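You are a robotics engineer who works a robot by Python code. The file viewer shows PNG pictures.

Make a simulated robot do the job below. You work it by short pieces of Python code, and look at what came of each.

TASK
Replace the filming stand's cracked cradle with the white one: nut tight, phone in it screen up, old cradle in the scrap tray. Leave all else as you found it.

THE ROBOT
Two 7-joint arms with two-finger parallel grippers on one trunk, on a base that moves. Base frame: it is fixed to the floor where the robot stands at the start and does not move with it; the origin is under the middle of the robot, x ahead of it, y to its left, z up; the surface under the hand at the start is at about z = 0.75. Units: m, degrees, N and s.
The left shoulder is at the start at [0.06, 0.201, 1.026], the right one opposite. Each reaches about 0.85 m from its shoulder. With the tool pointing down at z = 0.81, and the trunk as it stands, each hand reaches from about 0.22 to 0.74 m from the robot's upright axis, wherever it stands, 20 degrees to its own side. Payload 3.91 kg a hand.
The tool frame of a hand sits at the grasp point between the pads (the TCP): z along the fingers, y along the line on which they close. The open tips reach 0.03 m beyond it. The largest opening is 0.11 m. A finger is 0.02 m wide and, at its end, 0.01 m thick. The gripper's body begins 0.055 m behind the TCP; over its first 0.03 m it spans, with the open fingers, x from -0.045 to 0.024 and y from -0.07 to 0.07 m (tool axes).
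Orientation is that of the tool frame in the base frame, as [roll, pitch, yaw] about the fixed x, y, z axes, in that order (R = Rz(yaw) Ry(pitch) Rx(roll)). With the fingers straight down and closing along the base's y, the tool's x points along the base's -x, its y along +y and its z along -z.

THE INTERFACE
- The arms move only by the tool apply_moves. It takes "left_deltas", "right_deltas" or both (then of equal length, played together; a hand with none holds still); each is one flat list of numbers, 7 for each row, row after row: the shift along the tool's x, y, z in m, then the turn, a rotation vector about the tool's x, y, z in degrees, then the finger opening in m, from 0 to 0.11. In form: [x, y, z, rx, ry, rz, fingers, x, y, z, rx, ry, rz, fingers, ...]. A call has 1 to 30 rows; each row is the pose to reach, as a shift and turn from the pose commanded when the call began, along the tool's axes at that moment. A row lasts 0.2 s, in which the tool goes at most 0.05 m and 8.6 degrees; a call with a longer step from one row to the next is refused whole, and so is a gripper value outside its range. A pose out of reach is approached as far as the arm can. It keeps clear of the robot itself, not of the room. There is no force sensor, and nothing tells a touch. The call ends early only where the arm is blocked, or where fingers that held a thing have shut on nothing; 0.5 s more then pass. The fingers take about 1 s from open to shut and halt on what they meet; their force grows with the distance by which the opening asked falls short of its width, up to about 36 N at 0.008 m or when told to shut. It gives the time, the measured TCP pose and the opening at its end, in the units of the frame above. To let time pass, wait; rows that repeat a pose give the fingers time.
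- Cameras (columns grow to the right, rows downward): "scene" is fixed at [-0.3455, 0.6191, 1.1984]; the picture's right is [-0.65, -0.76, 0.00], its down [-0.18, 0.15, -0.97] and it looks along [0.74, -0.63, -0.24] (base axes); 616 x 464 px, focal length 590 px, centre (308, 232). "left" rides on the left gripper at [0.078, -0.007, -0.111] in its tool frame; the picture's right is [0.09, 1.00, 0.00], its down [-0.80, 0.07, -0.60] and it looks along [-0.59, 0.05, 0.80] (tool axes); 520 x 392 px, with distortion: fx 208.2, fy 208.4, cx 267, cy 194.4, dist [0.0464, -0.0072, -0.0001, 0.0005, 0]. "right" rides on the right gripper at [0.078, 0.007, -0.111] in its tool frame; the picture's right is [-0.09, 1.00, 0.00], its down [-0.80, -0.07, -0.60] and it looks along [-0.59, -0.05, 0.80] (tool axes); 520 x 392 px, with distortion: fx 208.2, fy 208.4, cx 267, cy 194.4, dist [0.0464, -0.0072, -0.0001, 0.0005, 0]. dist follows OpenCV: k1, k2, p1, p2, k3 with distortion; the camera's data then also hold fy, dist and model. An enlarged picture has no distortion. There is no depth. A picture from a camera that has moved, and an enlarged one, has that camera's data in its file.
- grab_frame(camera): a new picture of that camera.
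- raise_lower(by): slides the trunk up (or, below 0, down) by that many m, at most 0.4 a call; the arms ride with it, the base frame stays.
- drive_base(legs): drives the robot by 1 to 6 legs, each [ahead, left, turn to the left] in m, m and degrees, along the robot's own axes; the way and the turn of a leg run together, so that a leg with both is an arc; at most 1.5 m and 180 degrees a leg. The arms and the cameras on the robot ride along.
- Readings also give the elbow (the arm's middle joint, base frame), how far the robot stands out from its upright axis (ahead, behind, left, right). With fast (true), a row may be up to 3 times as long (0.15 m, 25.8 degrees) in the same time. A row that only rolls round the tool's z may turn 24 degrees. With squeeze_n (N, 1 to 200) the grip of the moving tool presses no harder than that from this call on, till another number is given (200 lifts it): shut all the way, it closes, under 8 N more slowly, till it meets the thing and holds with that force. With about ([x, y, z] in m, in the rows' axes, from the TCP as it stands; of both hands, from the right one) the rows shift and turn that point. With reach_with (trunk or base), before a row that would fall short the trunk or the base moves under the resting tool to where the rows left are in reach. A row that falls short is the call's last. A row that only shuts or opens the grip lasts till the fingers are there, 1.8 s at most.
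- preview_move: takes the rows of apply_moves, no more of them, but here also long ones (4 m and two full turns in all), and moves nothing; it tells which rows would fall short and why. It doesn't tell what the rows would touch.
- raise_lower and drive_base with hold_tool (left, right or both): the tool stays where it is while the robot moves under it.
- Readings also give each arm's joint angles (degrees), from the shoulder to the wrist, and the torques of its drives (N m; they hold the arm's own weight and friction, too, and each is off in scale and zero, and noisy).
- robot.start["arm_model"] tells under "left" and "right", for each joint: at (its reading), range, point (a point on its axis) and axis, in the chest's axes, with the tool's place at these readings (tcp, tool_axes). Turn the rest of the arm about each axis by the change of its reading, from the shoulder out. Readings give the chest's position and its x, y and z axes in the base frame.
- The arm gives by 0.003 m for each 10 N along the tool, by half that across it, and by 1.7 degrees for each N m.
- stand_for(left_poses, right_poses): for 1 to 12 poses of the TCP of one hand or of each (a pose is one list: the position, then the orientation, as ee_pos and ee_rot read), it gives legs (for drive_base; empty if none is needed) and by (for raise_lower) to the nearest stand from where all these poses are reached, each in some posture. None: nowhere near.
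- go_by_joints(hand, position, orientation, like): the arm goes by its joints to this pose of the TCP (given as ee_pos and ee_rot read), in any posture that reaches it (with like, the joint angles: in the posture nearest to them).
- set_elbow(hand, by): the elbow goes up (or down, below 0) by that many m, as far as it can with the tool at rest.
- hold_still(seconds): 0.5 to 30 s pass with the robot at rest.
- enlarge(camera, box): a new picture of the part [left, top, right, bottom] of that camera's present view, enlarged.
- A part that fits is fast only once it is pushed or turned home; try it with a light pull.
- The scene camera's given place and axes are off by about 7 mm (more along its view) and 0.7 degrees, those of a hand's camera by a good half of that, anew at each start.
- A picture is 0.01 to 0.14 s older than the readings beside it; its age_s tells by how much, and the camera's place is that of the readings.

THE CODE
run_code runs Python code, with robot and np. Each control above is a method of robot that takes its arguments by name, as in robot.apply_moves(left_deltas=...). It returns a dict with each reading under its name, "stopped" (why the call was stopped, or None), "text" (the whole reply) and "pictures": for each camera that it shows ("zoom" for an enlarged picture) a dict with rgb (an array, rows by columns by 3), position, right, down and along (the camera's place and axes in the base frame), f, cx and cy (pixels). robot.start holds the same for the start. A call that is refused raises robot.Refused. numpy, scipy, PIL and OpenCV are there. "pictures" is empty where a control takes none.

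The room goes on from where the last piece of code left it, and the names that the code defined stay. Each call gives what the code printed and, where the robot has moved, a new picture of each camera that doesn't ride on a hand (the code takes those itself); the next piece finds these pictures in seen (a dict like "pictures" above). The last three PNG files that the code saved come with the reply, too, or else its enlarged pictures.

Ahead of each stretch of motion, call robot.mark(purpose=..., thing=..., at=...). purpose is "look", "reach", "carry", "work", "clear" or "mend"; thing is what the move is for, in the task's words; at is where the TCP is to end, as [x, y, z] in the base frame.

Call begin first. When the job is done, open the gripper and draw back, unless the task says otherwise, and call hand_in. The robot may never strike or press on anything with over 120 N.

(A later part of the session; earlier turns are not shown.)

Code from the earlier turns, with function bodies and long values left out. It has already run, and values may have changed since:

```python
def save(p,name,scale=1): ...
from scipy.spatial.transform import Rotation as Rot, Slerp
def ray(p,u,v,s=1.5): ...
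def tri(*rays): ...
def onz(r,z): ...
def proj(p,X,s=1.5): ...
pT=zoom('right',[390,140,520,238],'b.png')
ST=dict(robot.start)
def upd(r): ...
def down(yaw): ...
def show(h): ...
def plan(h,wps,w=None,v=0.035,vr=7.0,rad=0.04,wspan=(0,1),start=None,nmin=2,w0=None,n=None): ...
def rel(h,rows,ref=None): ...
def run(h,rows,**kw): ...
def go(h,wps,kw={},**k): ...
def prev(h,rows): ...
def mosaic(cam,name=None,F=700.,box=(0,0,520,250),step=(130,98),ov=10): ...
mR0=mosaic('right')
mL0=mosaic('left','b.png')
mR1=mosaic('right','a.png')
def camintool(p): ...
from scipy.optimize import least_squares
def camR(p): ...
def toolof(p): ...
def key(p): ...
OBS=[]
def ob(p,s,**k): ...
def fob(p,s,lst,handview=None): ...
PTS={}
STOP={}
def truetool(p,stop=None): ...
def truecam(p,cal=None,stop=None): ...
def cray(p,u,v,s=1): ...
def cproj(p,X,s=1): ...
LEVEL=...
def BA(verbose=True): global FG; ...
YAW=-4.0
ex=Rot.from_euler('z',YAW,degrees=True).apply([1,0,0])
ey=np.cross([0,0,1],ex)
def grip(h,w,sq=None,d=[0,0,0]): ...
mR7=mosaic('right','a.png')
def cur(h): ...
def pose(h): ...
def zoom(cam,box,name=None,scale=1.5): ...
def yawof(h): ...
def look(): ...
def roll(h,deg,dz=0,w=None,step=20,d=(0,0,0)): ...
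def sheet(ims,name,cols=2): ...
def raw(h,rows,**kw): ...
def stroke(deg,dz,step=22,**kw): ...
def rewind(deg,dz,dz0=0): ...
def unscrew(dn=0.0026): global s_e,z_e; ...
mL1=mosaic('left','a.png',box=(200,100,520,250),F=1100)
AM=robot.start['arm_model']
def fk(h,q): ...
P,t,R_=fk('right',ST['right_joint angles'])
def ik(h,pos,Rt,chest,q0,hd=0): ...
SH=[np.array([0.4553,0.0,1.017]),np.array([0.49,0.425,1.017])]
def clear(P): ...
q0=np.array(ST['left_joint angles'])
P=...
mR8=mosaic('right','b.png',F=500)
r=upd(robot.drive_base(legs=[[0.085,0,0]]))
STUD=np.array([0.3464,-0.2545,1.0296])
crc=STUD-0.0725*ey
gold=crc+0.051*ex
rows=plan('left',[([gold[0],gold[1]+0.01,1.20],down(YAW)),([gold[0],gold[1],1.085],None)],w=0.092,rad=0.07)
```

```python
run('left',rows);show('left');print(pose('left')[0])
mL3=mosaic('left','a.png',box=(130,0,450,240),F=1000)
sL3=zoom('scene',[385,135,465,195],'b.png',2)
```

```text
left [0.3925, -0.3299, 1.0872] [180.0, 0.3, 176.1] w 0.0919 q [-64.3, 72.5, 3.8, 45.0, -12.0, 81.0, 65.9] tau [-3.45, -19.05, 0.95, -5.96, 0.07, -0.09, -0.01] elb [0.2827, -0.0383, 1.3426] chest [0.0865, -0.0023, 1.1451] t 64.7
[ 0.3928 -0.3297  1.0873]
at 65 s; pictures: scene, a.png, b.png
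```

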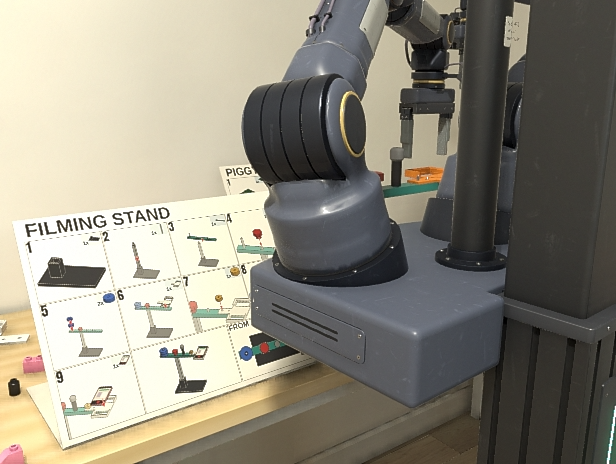

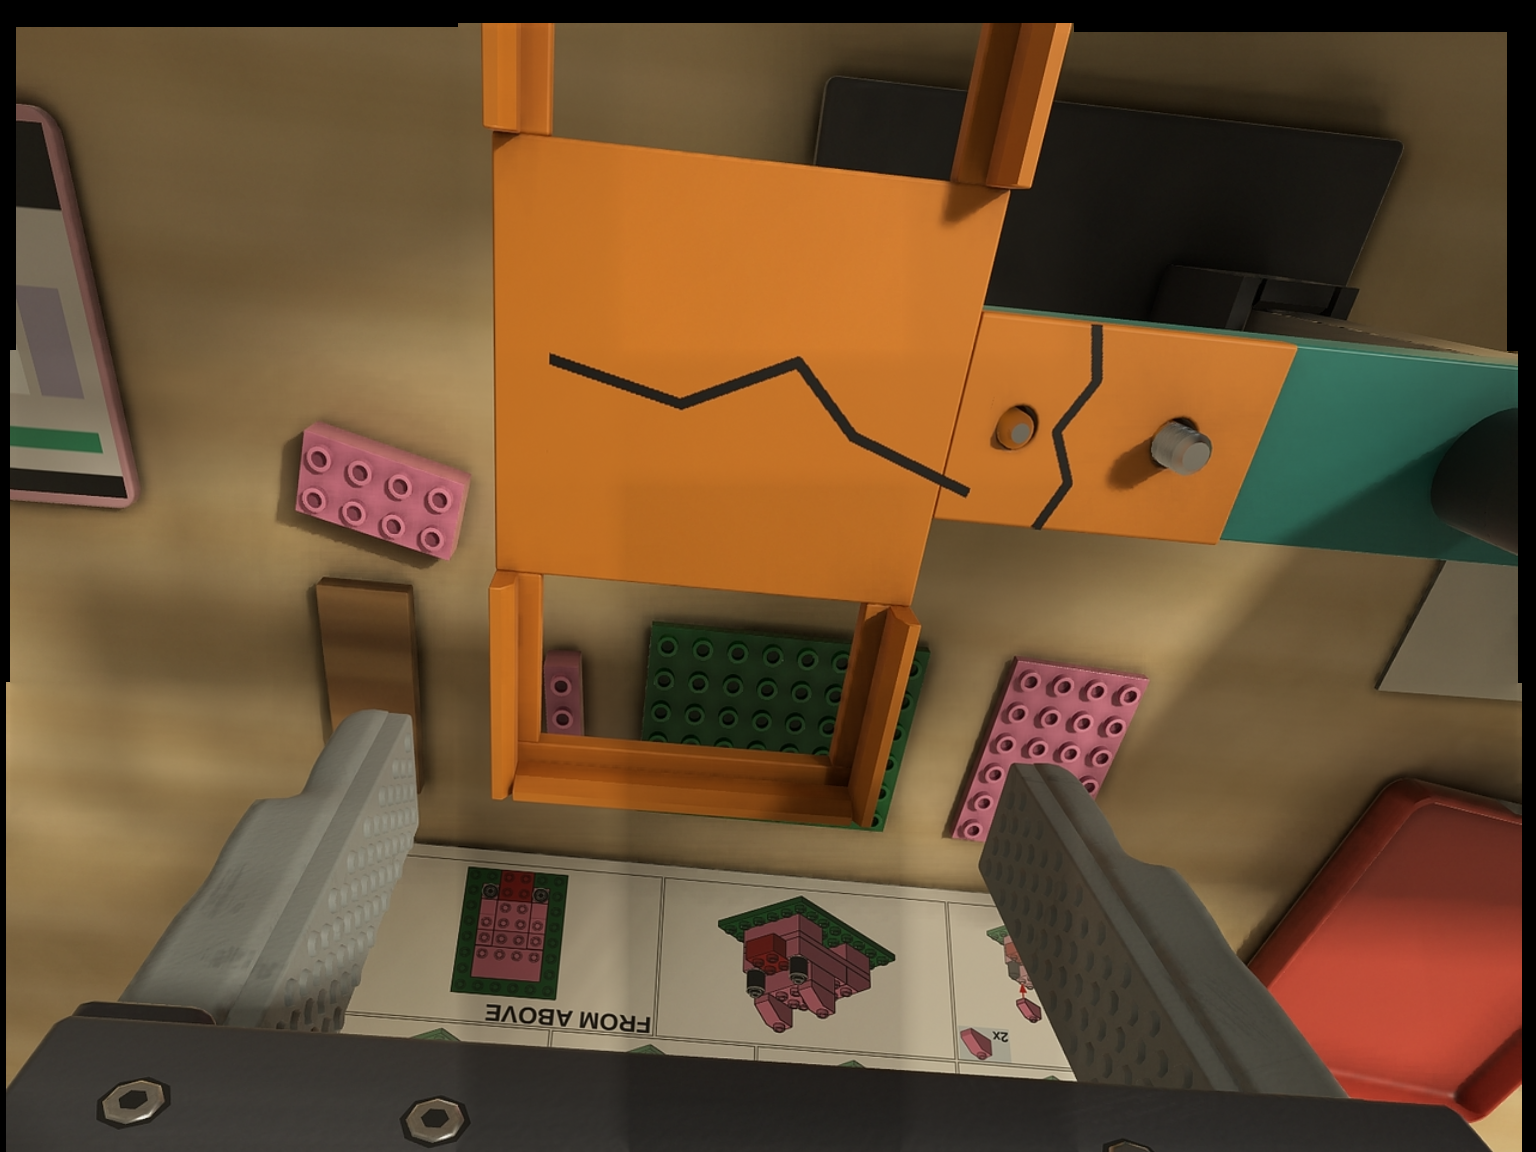

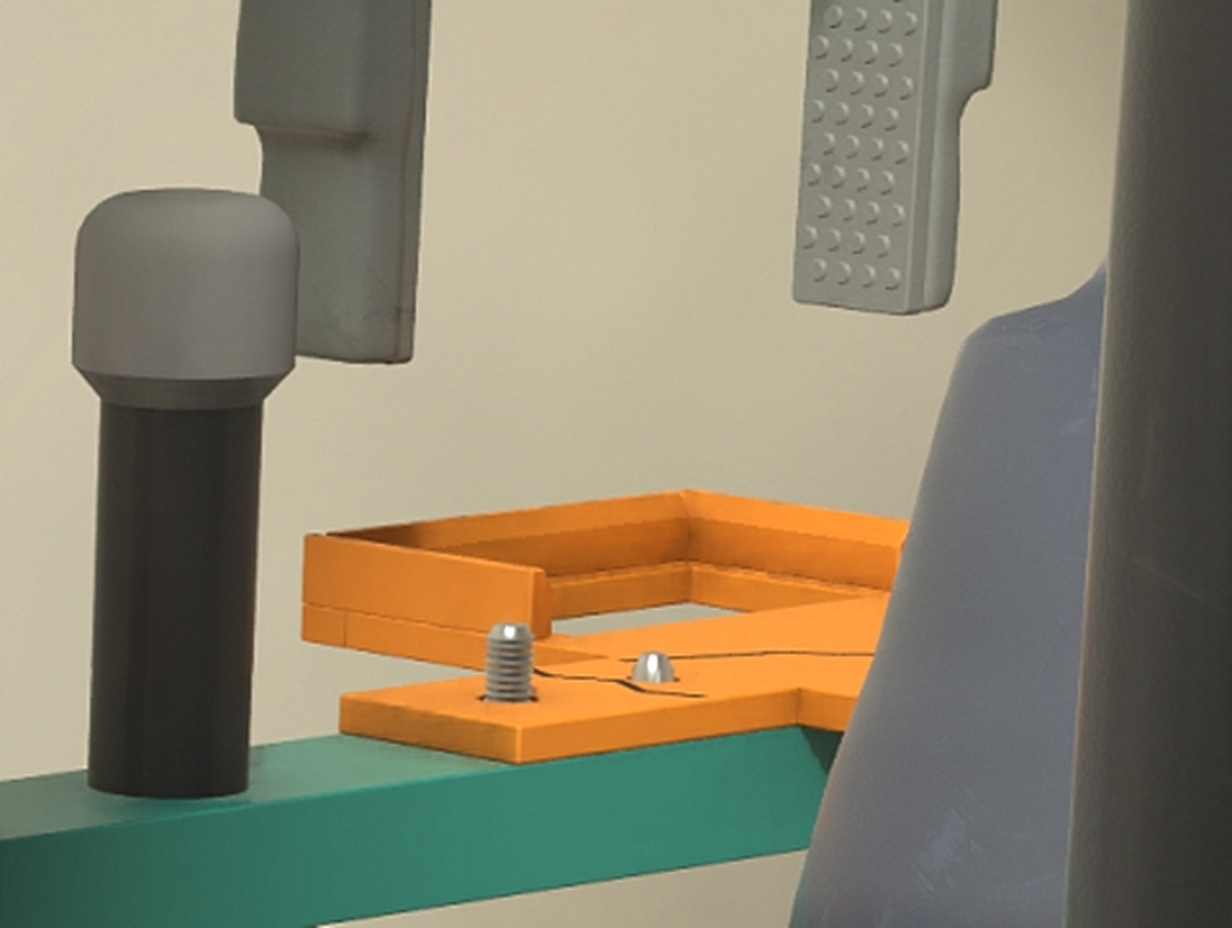

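```python
ob(mL3,1,studc=(1193,456),pinc=(1020.5,433),tabcc=(1297,348),tabfc=(1217,544),tabrc=(984,314),c4c=(493,798),c3c=(873,827),we3=(921,624),k1=(318,460),k2=(313,501),k4=(439,499),k8=(432,540))
ob(sL3,2,studc=(510,625),pinc=(653,654),tabcc=(521,727),tabfc=(340,697),tabrc=(800,690),c4c=(686,489),c3c=(304,536),we3=(535,569))
ob(mR8,1,studc=(277.5,435),c3c=(242,327),c4c=(351,282),k1=(561,149))
OBS.pop()
fob(mL3,1,[(1,-1,410,714),(-1,-1,419,822),(1,1,1012,764),(-1,1,979,868)])
fob(sL3,2,[(1,-1,907,314),(-1,-1,792,300),(1,1,412,362)],mL3)
LEVEL+=[['tabcc','tabfc','tabrc'],['c4c','c3c','we3']]
BA(['studc','pinc','tabcc','tabfc','tabrc','c4c','c3c','we3','nutb'])
print(STOP[key(mL3)],truetool(mL3)[0])
zt=PTS['c4c'][2];Wc=np.array([onz(cray(mL3,*uv),zt) for uv in((493,798),(873,827),(489,588),(921,624),(484,127),(1031,187))]);print(Wc)
d=Wc[:2].mean(0)-Wc[4:].mean(0);print(np.degrees(np.arctan2(d[1],d[0])),Wc[:4].mean(0),Wc[2:].mean(0))
```

```text
rms 0.6109868582676621
outlier right c4c [-6.3115  3.1415]
left [-1.1611 -7.1274 -1.7017] [ 0.0206 -0.3102  0.1007] sd [0.4004 0.3732 0.6621]
right [1.1974 0.9142 2.9776] [-0.0212  0.1076 -0.0696] sd [0.3082 0.2084 0.6073]
scene [-6.2536  8.4967 -6.2989] [-0.1346  0.4675 -0.3501] sd [3.5584 3.4319 3.6713]
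FG [0.0096 0.001  0.03  ]
c3c [ 0.4146 -0.2952  1.0299] [0.4335 0.4492 0.7312]
c4c [ 0.4097 -0.3693  1.0296] [0.4687 0.4797 0.7794]
nutb [ 0.3462 -0.2542  1.0366] [0.3832 0.3759 0.7165]
pinc [ 0.3454 -0.2806  1.0238] [0.3967 0.4494 0.809 ]
studc [ 0.3473 -0.2548  1.0296] [0.4004 0.5029 0.7831]
tabcc [ 0.3334 -0.2394  1.0204] [0.4158 0.4995 0.737 ]
tabfc [ 0.3628 -0.2415  1.0203] [0.4151 0.5002 0.7381]
tabrc [ 0.3296 -0.2889  1.0204] [0.3943 0.4271 0.7379]
we3 [ 0.3743 -0.2927  1.0299] [0.4038 0.4387 0.7428]
[ 0.0002  0.0004 -0.0007  0.0012  0.0003 -0.0003] [ 0.393  -0.3293  1.0866]
[[ 0.4096 -0.3691  1.0296]
 [ 0.4148 -0.2951  1.0296]
 [ 0.3695 -0.3664  1.0296]
 [ 0.3744 -0.2927  1.0296]
 [ 0.3089 -0.3619  1.0296]
 [ 0.3141 -0.2881  1.0296]]
-4.009665131414815 [ 0.3921 -0.3308  1.0296] [ 0.3417 -0.3273  1.0296]
at 65 s; pictures: none, as the robot has not moved
```

```python
OBS[:]=[o for o in OBS if not(o[0] is mR8 and o[1]=='c4c')]
GOLD=np.array([0.3921,-0.3308,1.047])
go('left',[(GOLD-STOP[key(mL3)][:3],down(YAW))],v=0.018);show('left');print(pose('left')[0])
LB=[190,50,430,231]
zL4=mosaic('left','a.png',box=(170,0,450,230),F=1000)
print(cproj(zL4,PTS['studc']),cproj(zL4,PTS['pinc']))
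```

```text
left [0.3911, -0.3299, 1.0478] [180.0, 0.3, 176.1] w 0.0919 q [-64.0, 74.5, 3.4, 48.4, -12.2, 75.6, 66.5] tau [-2.95, -19.39, 0.93, -6.01, 0.0, -0.14, -0.03] elb [0.2858, -0.0421, 1.3315] chest [0.0865, -0.0024, 1.1451] t 65.9
[ 0.3909 -0.3304  1.048 ]
[1135.0588  541.6019] [919.1712 510.4628]
at 66 s; pictures: scene, a.png
```

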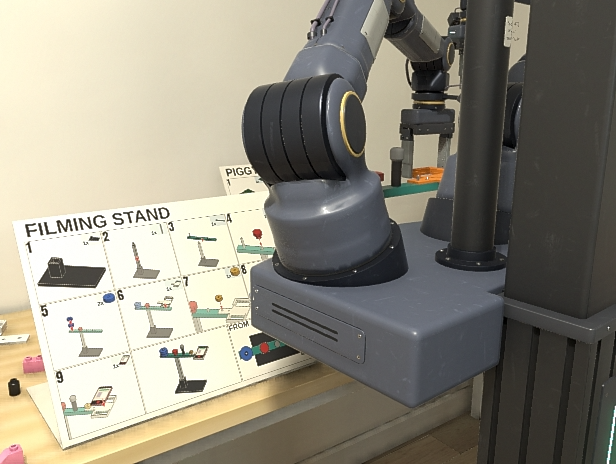

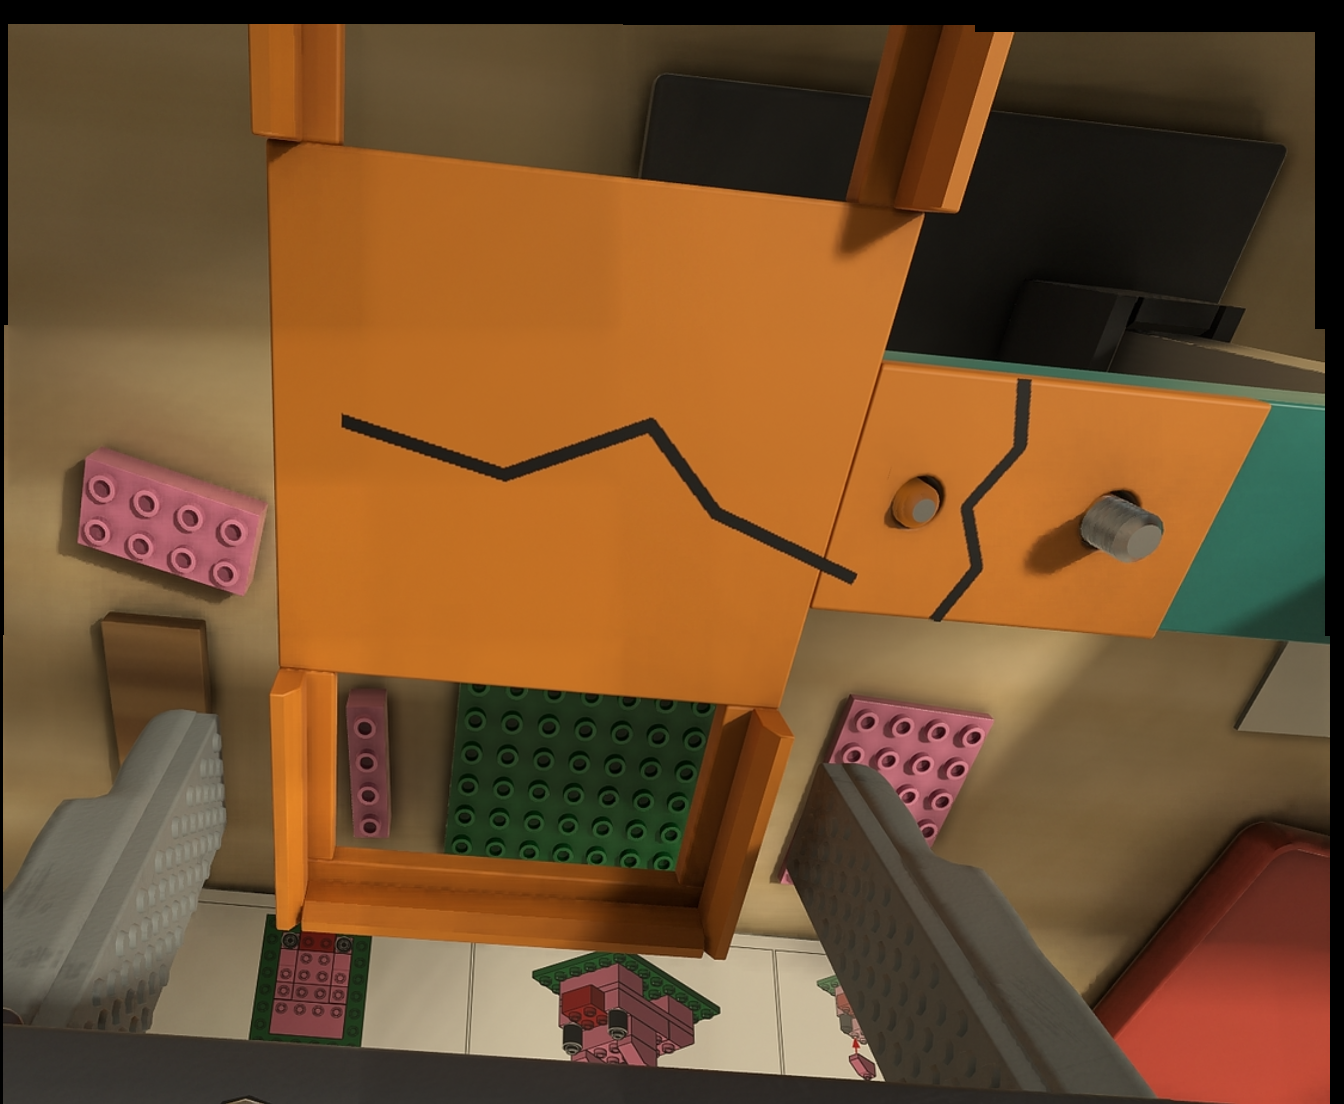

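```python
ob(zL4,1,studc=(1141,542),pinc=(923.5,510),tabcc=(1271,407),tabfc=(1156,637),tabrc=(883,365),c4c=(276,928),c3c=(726,958),we3=(794,737),k1=(100,490),k2=(96,532),k4=(233,532),k8=(225,573))
fob(zL4,1,[(1,-1,215,714),(1,1,825,764),(-1,1,785,868)])
raw('left',[[0,0,0,0,0,0,0]],squeeze_n=22);show('left')
zL5=mosaic('left',None,box=(170,0,450,230),F=1000);OLDP=pose('left')
robot.mark(purpose='carry',thing='cracked cradle',at=[0.70,0.06,0.787])
raw('left',[[0,0,-z,0,0,0,0] for z in(0.002,0.005,0.009,0.014,0.02,0.026)]);show('left')
zL6=mosaic('left','a.png',box=(170,0,450,230),F=1000)
sL6=zoom('scene',[385,135,465,195],'b.png',2)
```

```text
left [0.3924, -0.3308, 1.0475] [179.7, -0.2, 176.3] w 0.073 q [-63.9, 74.9, 3.5, 47.5, -11.9, 76.6, 66.3] tau [-2.45, -18.09, 0.88, -5.45, 0.01, 0.17, -0.1] elb [0.2876, -0.0418, 1.3273] chest [0.0864, -0.0024, 1.1451] t 67.3
left [0.3918, -0.3309, 1.0731] [179.7, 0.0, 176.3] w 0.073 q [-64.3, 73.7, 3.6, 45.1, -11.7, 80.2, 66.0] tau [-3.0, -19.5, 0.78, -6.23, 0.03, -0.08, -0.03] elb [0.2816, -0.0443, 1.3305] chest [0.0865, -0.0024, 1.1451] t 69.0
at 69 s; pictures: scene, a.png, b.png
```

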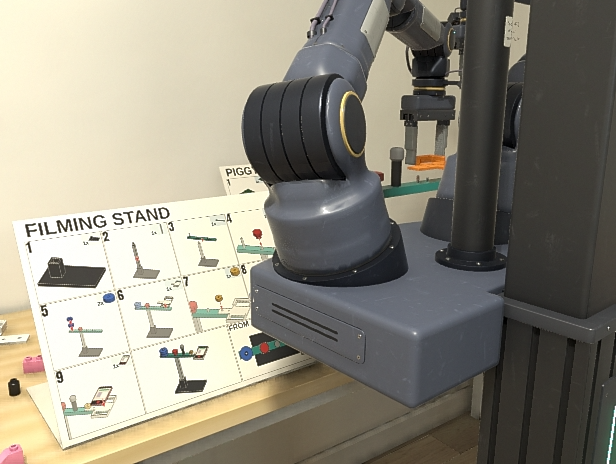

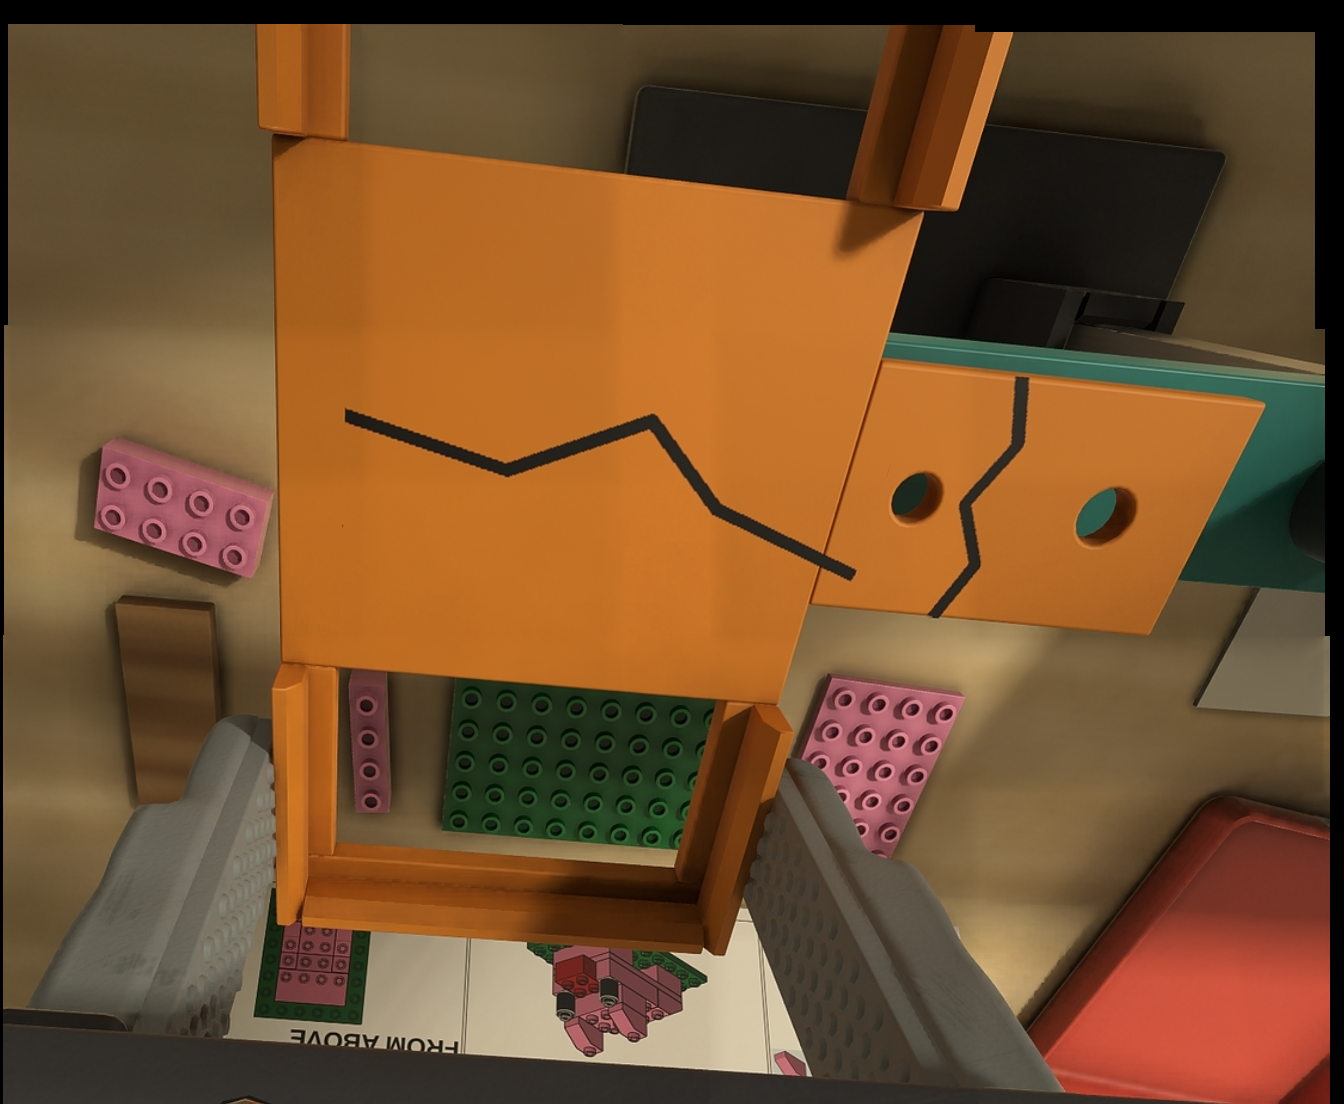

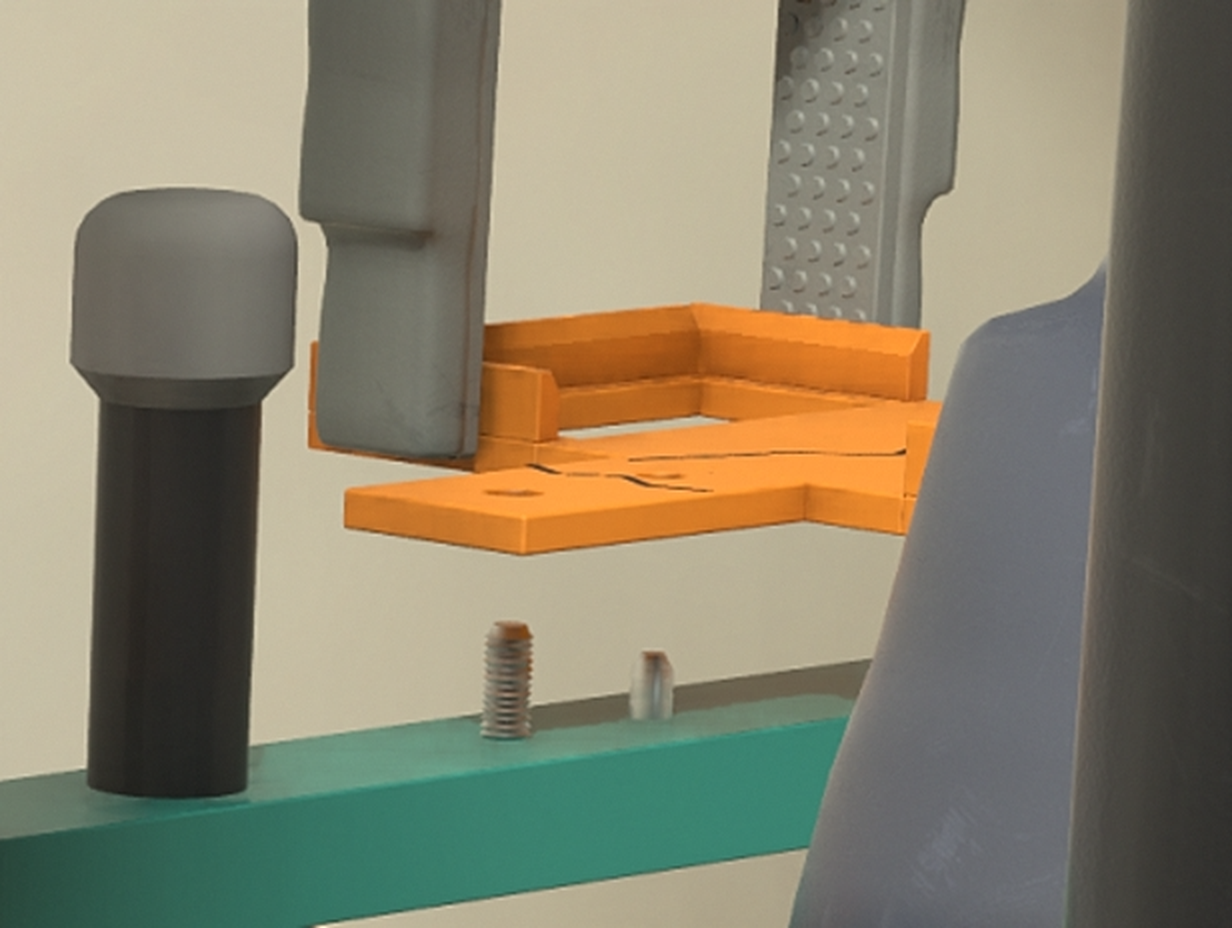

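```python
rows=plan('left',[([0.41,-0.33,1.17],down(YAW)),([0.696,0.066,1.14],down(-12.7)),([0.696,0.066,0.87],None)],rad=0.08,v=0.043)
prev('left',rows+[(np.array([0.696,0.066,0.785]),down(-12.7),0)])
run('left',rows);show('left')
def armclear(h='left'):
    P,t,R_=fk(h,ST[h+'_joint angles']);return clear(P+ST['chest position'])
print(armclear())
mL7=mosaic('left','a.png')
```

```text
every row is in reach
left [0.6972, 0.062, 0.87] [-179.8, -0.1, 167.2] w 0.073 q [-11.7, 74.1, -2.1, 56.8, -21.4, 55.0, 11.5] tau [-6.78, -18.4, 1.65, -5.3, 0.08, -0.05, -0.09] elb [0.4626, 0.1717, 1.2564] chest [0.0863, -0.0023, 1.1443] t 73.9
0.18744132175923606
at 74 s; pictures: scene, a.png
```

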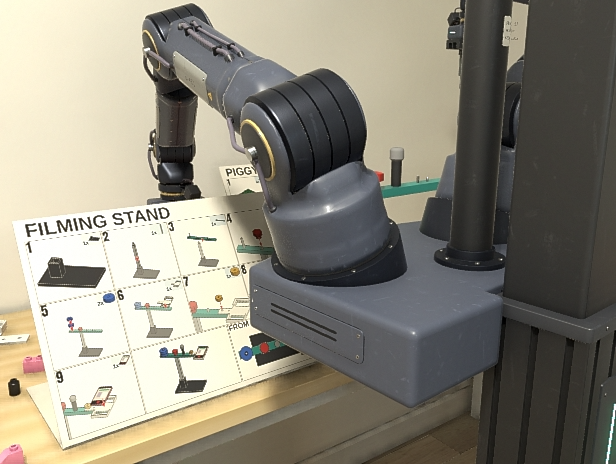

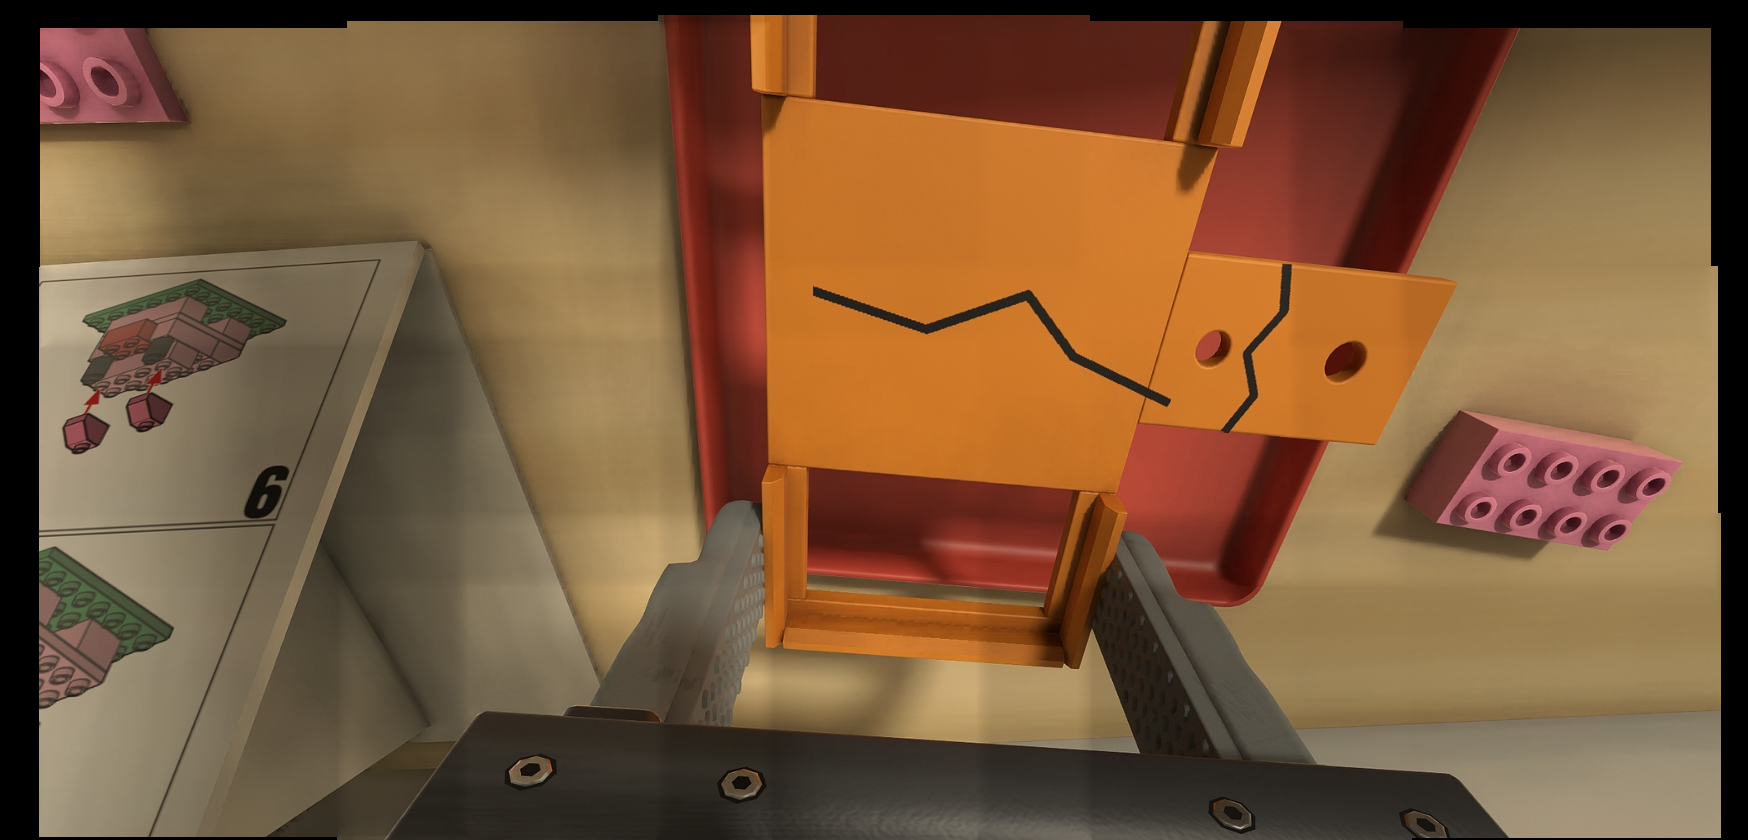

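```python
Ry=Rot.from_euler('z',-12.7,degrees=True);T0=np.array([0.696,0.066,0.778])
E=np.array([Ry.inv().apply(onz(cray(mL7,*uv),0.778)-T0) for uv in((664,20),(706,520),(1520,30),(1268,585),(830,575),(1210,605))]);print(E)
if E[0,1]<-0.068 and E[2,1]>0.105 and E[4,0]>0.035:
    go('left',[([0.695,0.066,0.7855],down(-12.7))],v=0.022);show('left');print(pose('left')[0],armclear())
    mL8=mosaic('left','a.png')
```

```text
[[-0.0913 -0.0712  0.    ]
 [ 0.0287 -0.0716  0.    ]
 [-0.1049  0.1161  0.    ]
 [ 0.0367  0.1168  0.    ]
 [ 0.0455 -0.0315  0.    ]
 [ 0.0462  0.1     0.    ]]
left [0.6958, 0.0684, 0.784] [179.3, 0.2, 167.4] w 0.073 q [-9.2, 84.5, -3.7, 51.3, -22.2, 49.3, 11.4] tau [-5.18, -15.81, 1.45, -3.43, 0.24, -0.58, -0.24] elb [0.4744, 0.1611, 1.1945] chest [0.0855, -0.0024, 1.1448] t 75.5
[0.6955 0.0684 0.785 ] 0.13692472296651284
at 75 s; pictures: scene, a.png
```

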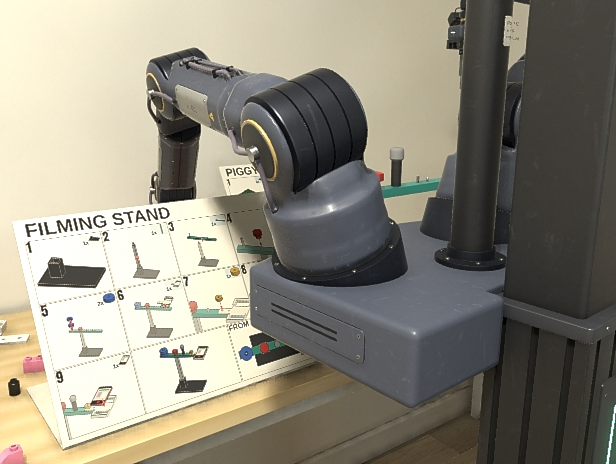

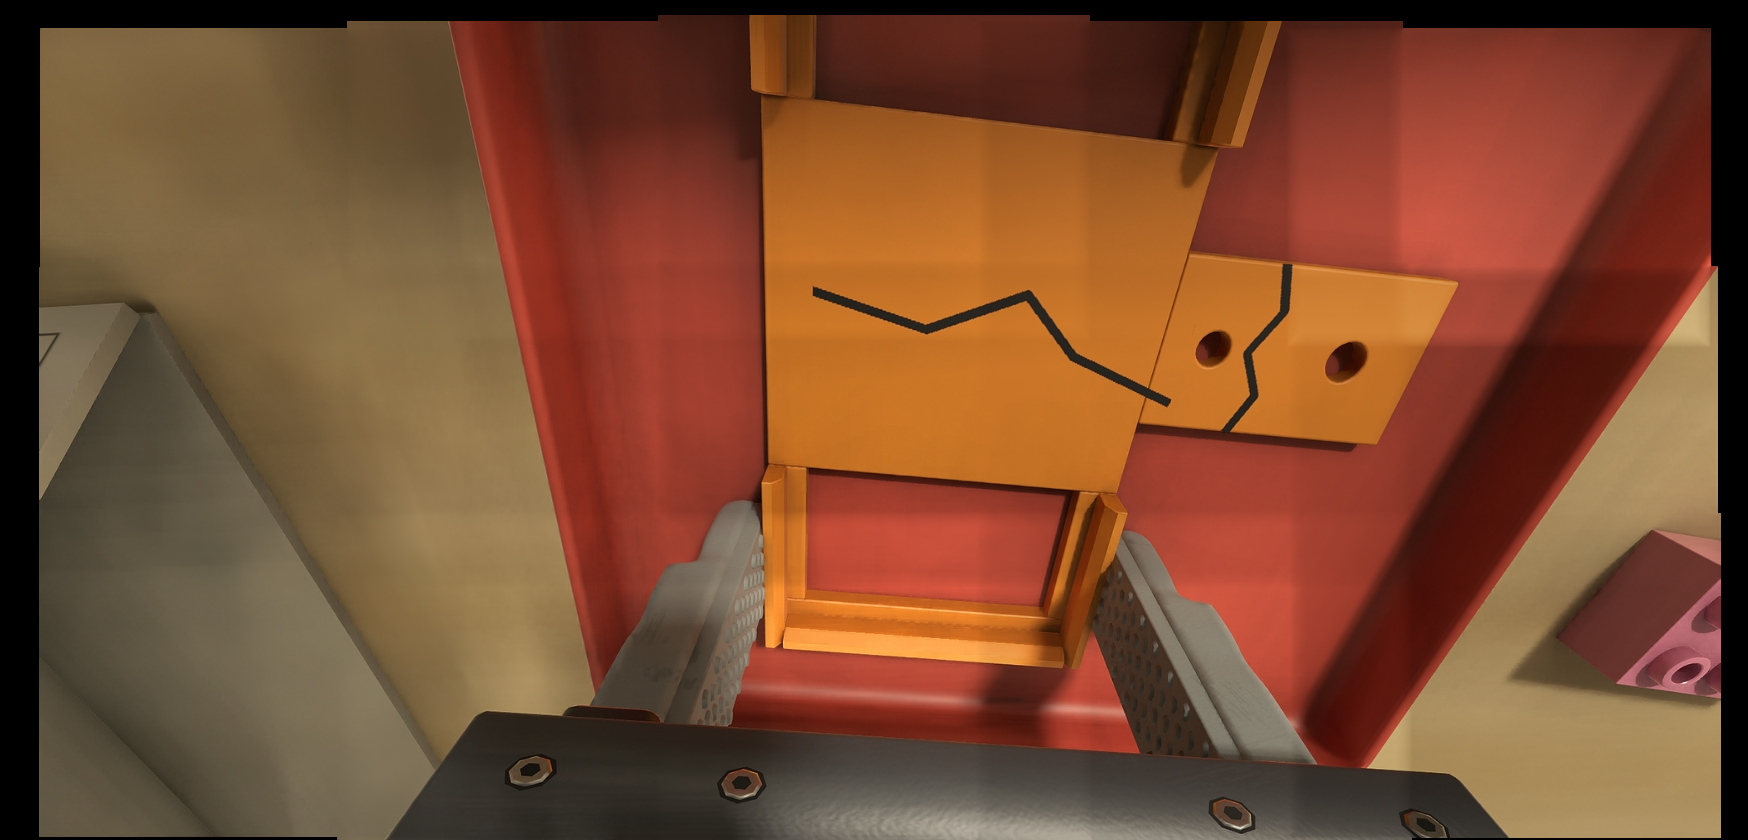

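```python
print('wall',onz(cray(mL7,1400,725),0.75),onz(cray(mL7,1715,712),0.75))
p0,R0=pose('left')
robot.mark(purpose='clear',thing='cracked cradle',at=[p0[0],p0[1],0.86])
raw('left',[[0,0,0,0,0,0,0.092]])
GW_=np.array([0.7036,0.4646,0.782])
robot.mark(purpose='reach',thing='white cradle',at=GW_.tolist())
p0,R0=pose('left')
rows=plan('left',[(p0+[0,0,0.085],down(-10)),([0.68,0.28,0.90],down(75)),([GW_[0],GW_[1],0.845],down(152.8))],rad=0.04,v=0.04,vr=8.2)
prev('left',rows+[(GW_,down(152.8),0.092)]);print(len(rows))
```

```text
wall [0.859  0.2568 0.75  ] [0.8693 0.3905 0.75  ]
every row is in reach
24
at 76 s; pictures: scene
```

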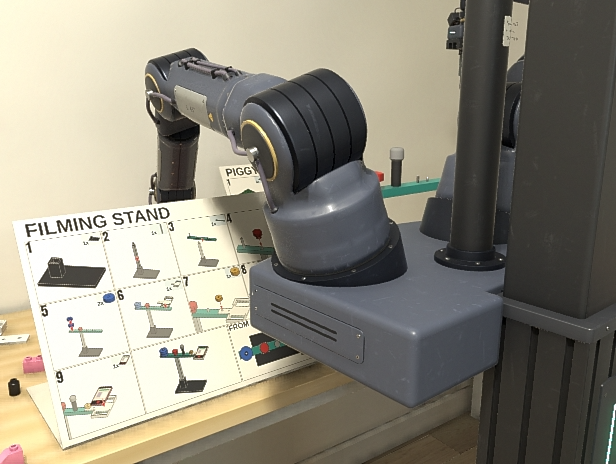

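```python
run('left',rows);show('left');print(pose('left')[0],armclear())
mL9=mosaic('left','a.png',box=(100,0,480,240),F=900)
zoom('scene',[0,100,300,380],'b.png');
```

```text
left [0.7046, 0.4657, 0.8421] [-180.0, 0.1, -27.4] w 0.092 q [18.6, 77.3, -32.8, 31.2, 15.0, 65.4, 123.1] tau [-7.3, -20.37, -0.92, -5.55, 0.01, -0.09, -0.1] elb [0.4542, 0.3263, 1.1788] chest [0.0862, -0.0002, 1.1447] t 82.0
[0.7047 0.4651 0.8423] 0.12998540797929925
at 82 s; pictures: scene, a.png, b.png
```

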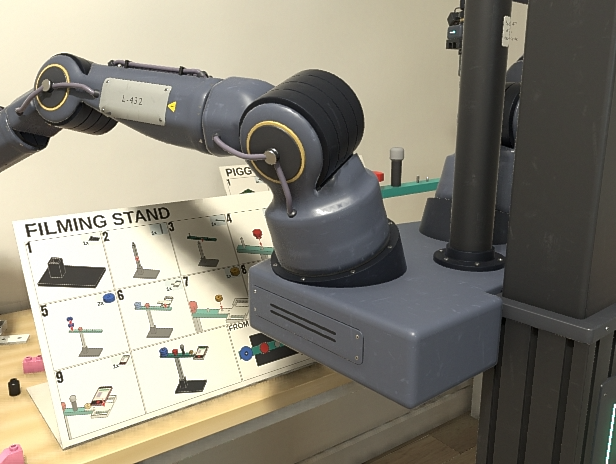

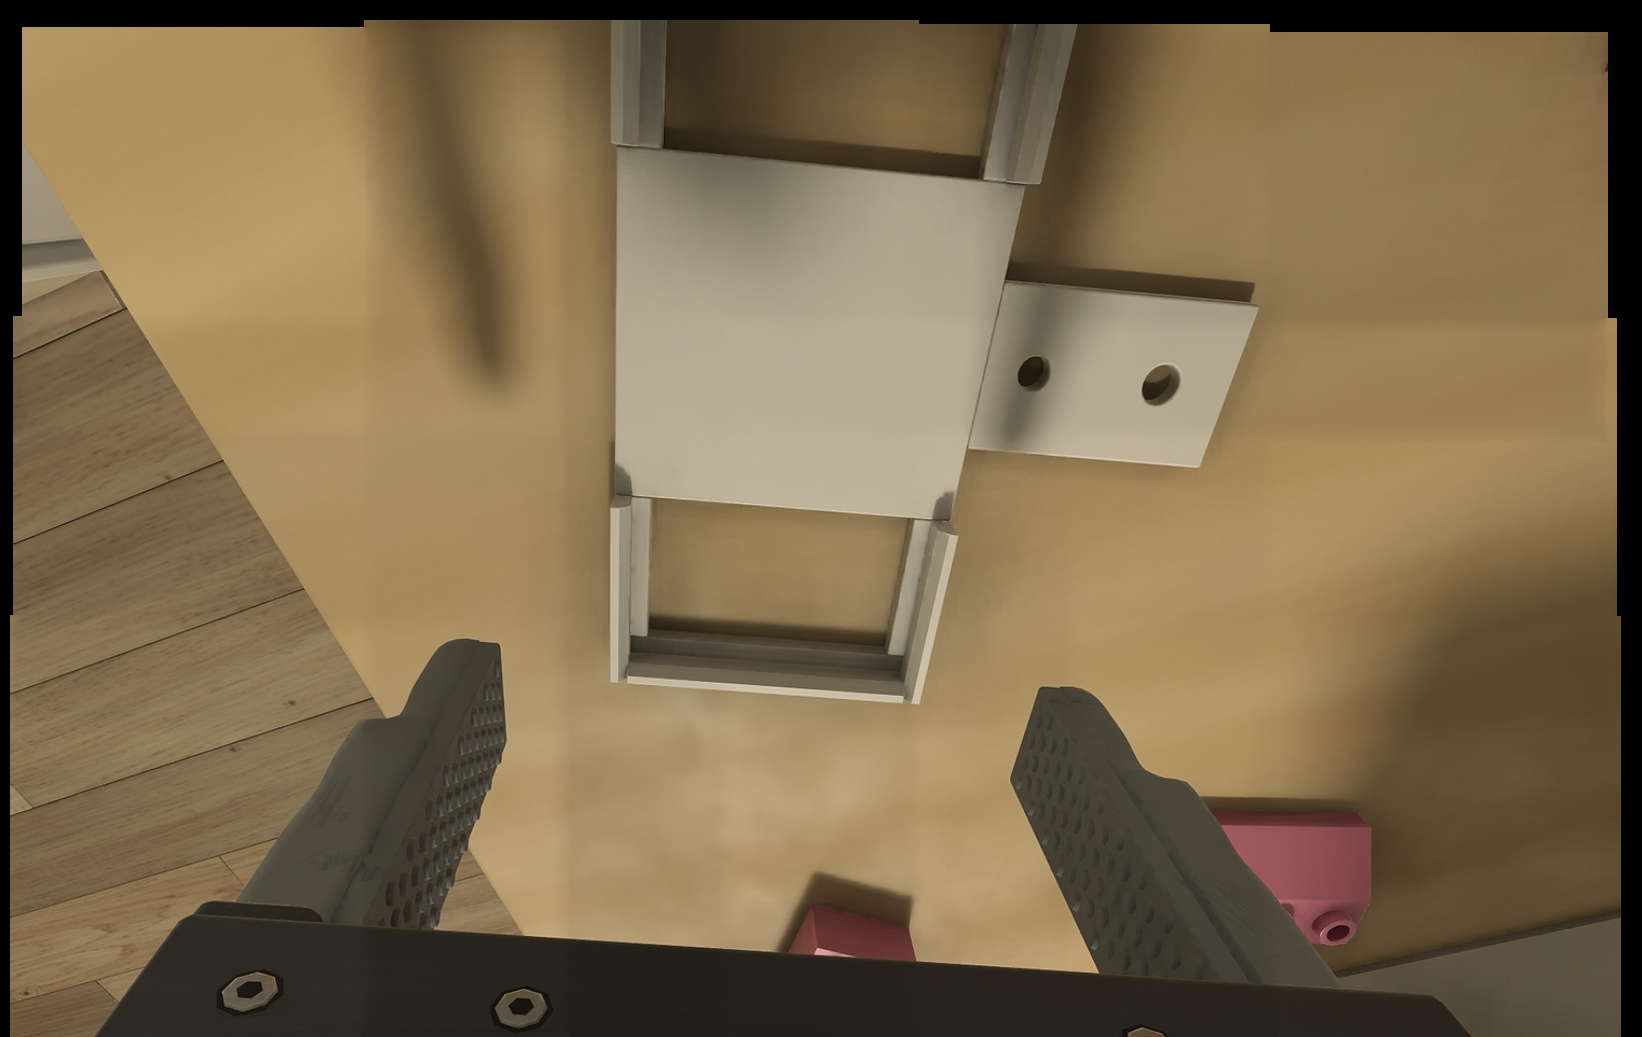

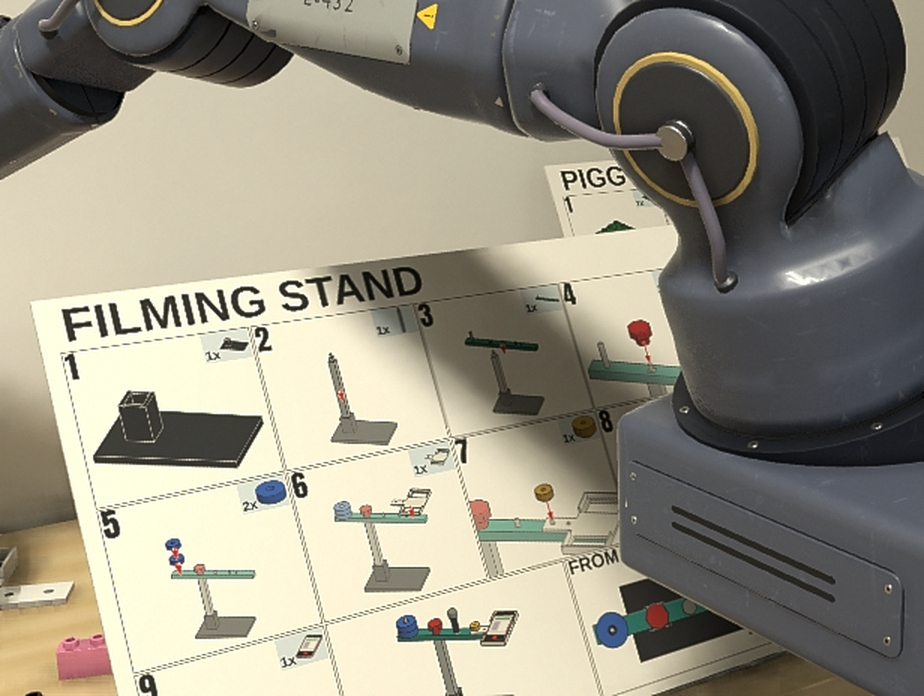

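```python
# cradle model from the old one (frame: origin at grasp centre on the wall tops, x away from the middle, y to the tab)
Ry=Rot.from_euler('z',YAW,degrees=True);O=np.array([0.3921,-0.3308,1.0297])
CM={n:Ry.inv().apply(p-O) for n,p in dict(c4=Wc[0],c3=Wc[1],e4=Wc[2],e3=Wc[3],e1=Wc[4],e2=Wc[5],tc=PTS['tabcc'],tf=PTS['tabfc'],tr=PTS['tabrc']).items()}
for n in CM: print(n,CM[n])
def fitc(p,pix,x0,full=False):
    def f(x):
        R=Rot.from_euler('xyz',[x[4]*full,x[5]*full,x[3]],degrees=True)
        return np.concatenate([(cproj(p,np.array([x[:3]+R.apply(CM[n]) for n in pix]))-np.array(list(pix.values()))).ravel(),x[4:]*0.01])
    s=least_squares(f,list(x0)+[0,0],x_scale=[.001]*3+[1]*3);print('fit',s.x,'rms',np.sqrt(np.mean(s.fun**2)));return s.x
xw=fitc(mL9,dict(c4=(610,681),c3=(919,703),e4=(611,506),e3=(958,536),e1=(611,143),e2=(1040,184),tc=(1259,307),tf=(1200,467),tr=(1005,283)),[0.70,0.46,0.764,152])
qq,P,e=ik('left',[xw[0],xw[1],0.783],down(xw[3]),np.array(ST['chest position']),np.array(ST['left_joint angles']));print(qq,e,clear(P))
```

```text
c4 [ 0.0202 -0.037  -0.0001]
c3 [ 0.0201  0.0372 -0.0001]
e4 [-0.0201 -0.0371 -0.0001]
e3 [-0.0203  0.0368 -0.0001]
e1 [-0.0808 -0.0368 -0.0001]
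e2 [-0.0808  0.0371 -0.0001]
tc [-0.065   0.087  -0.0093]
tf [-0.0354  0.0871 -0.0094]
tr [-0.0652  0.0374 -0.0093]
fit [  0.7022   0.4623   0.7626 153.0881   0.       0.    ] rms 1.104723613516349
[ 28.0197  83.2089  -0.729   25.1935 -19.0852  63.2431 132.4547] 1.1850451351789653e-08 0.07617329672590487
at 82 s; pictures: none, as the robot has not moved
```

```python
go('left',[([xw[0],xw[1],0.7812],down(xw[3]))],v=0.02);show('left');print(pose('left')[0],armclear())
mL10=mosaic('left','a.png',box=(170,0,450,230),F=1000)
zoom('scene',[0,100,300,380],'b.png');
```

```text
left [0.7039, 0.4618, 0.7837] [180.0, 0.2, -26.9] w 0.092 q [21.9, 85.3, -32.3, 24.1, 15.3, 63.8, 124.6] tau [-6.54, -19.95, -0.94, -5.74, -0.06, 0.01, 0.0] elb [0.4554, 0.3286, 1.1255] chest [0.0862, -0.0002, 1.1447] t 83.7
[0.7038 0.4618 0.7841] 0.08329140453702519
at 84 s; pictures: scene, a.png, b.png
```

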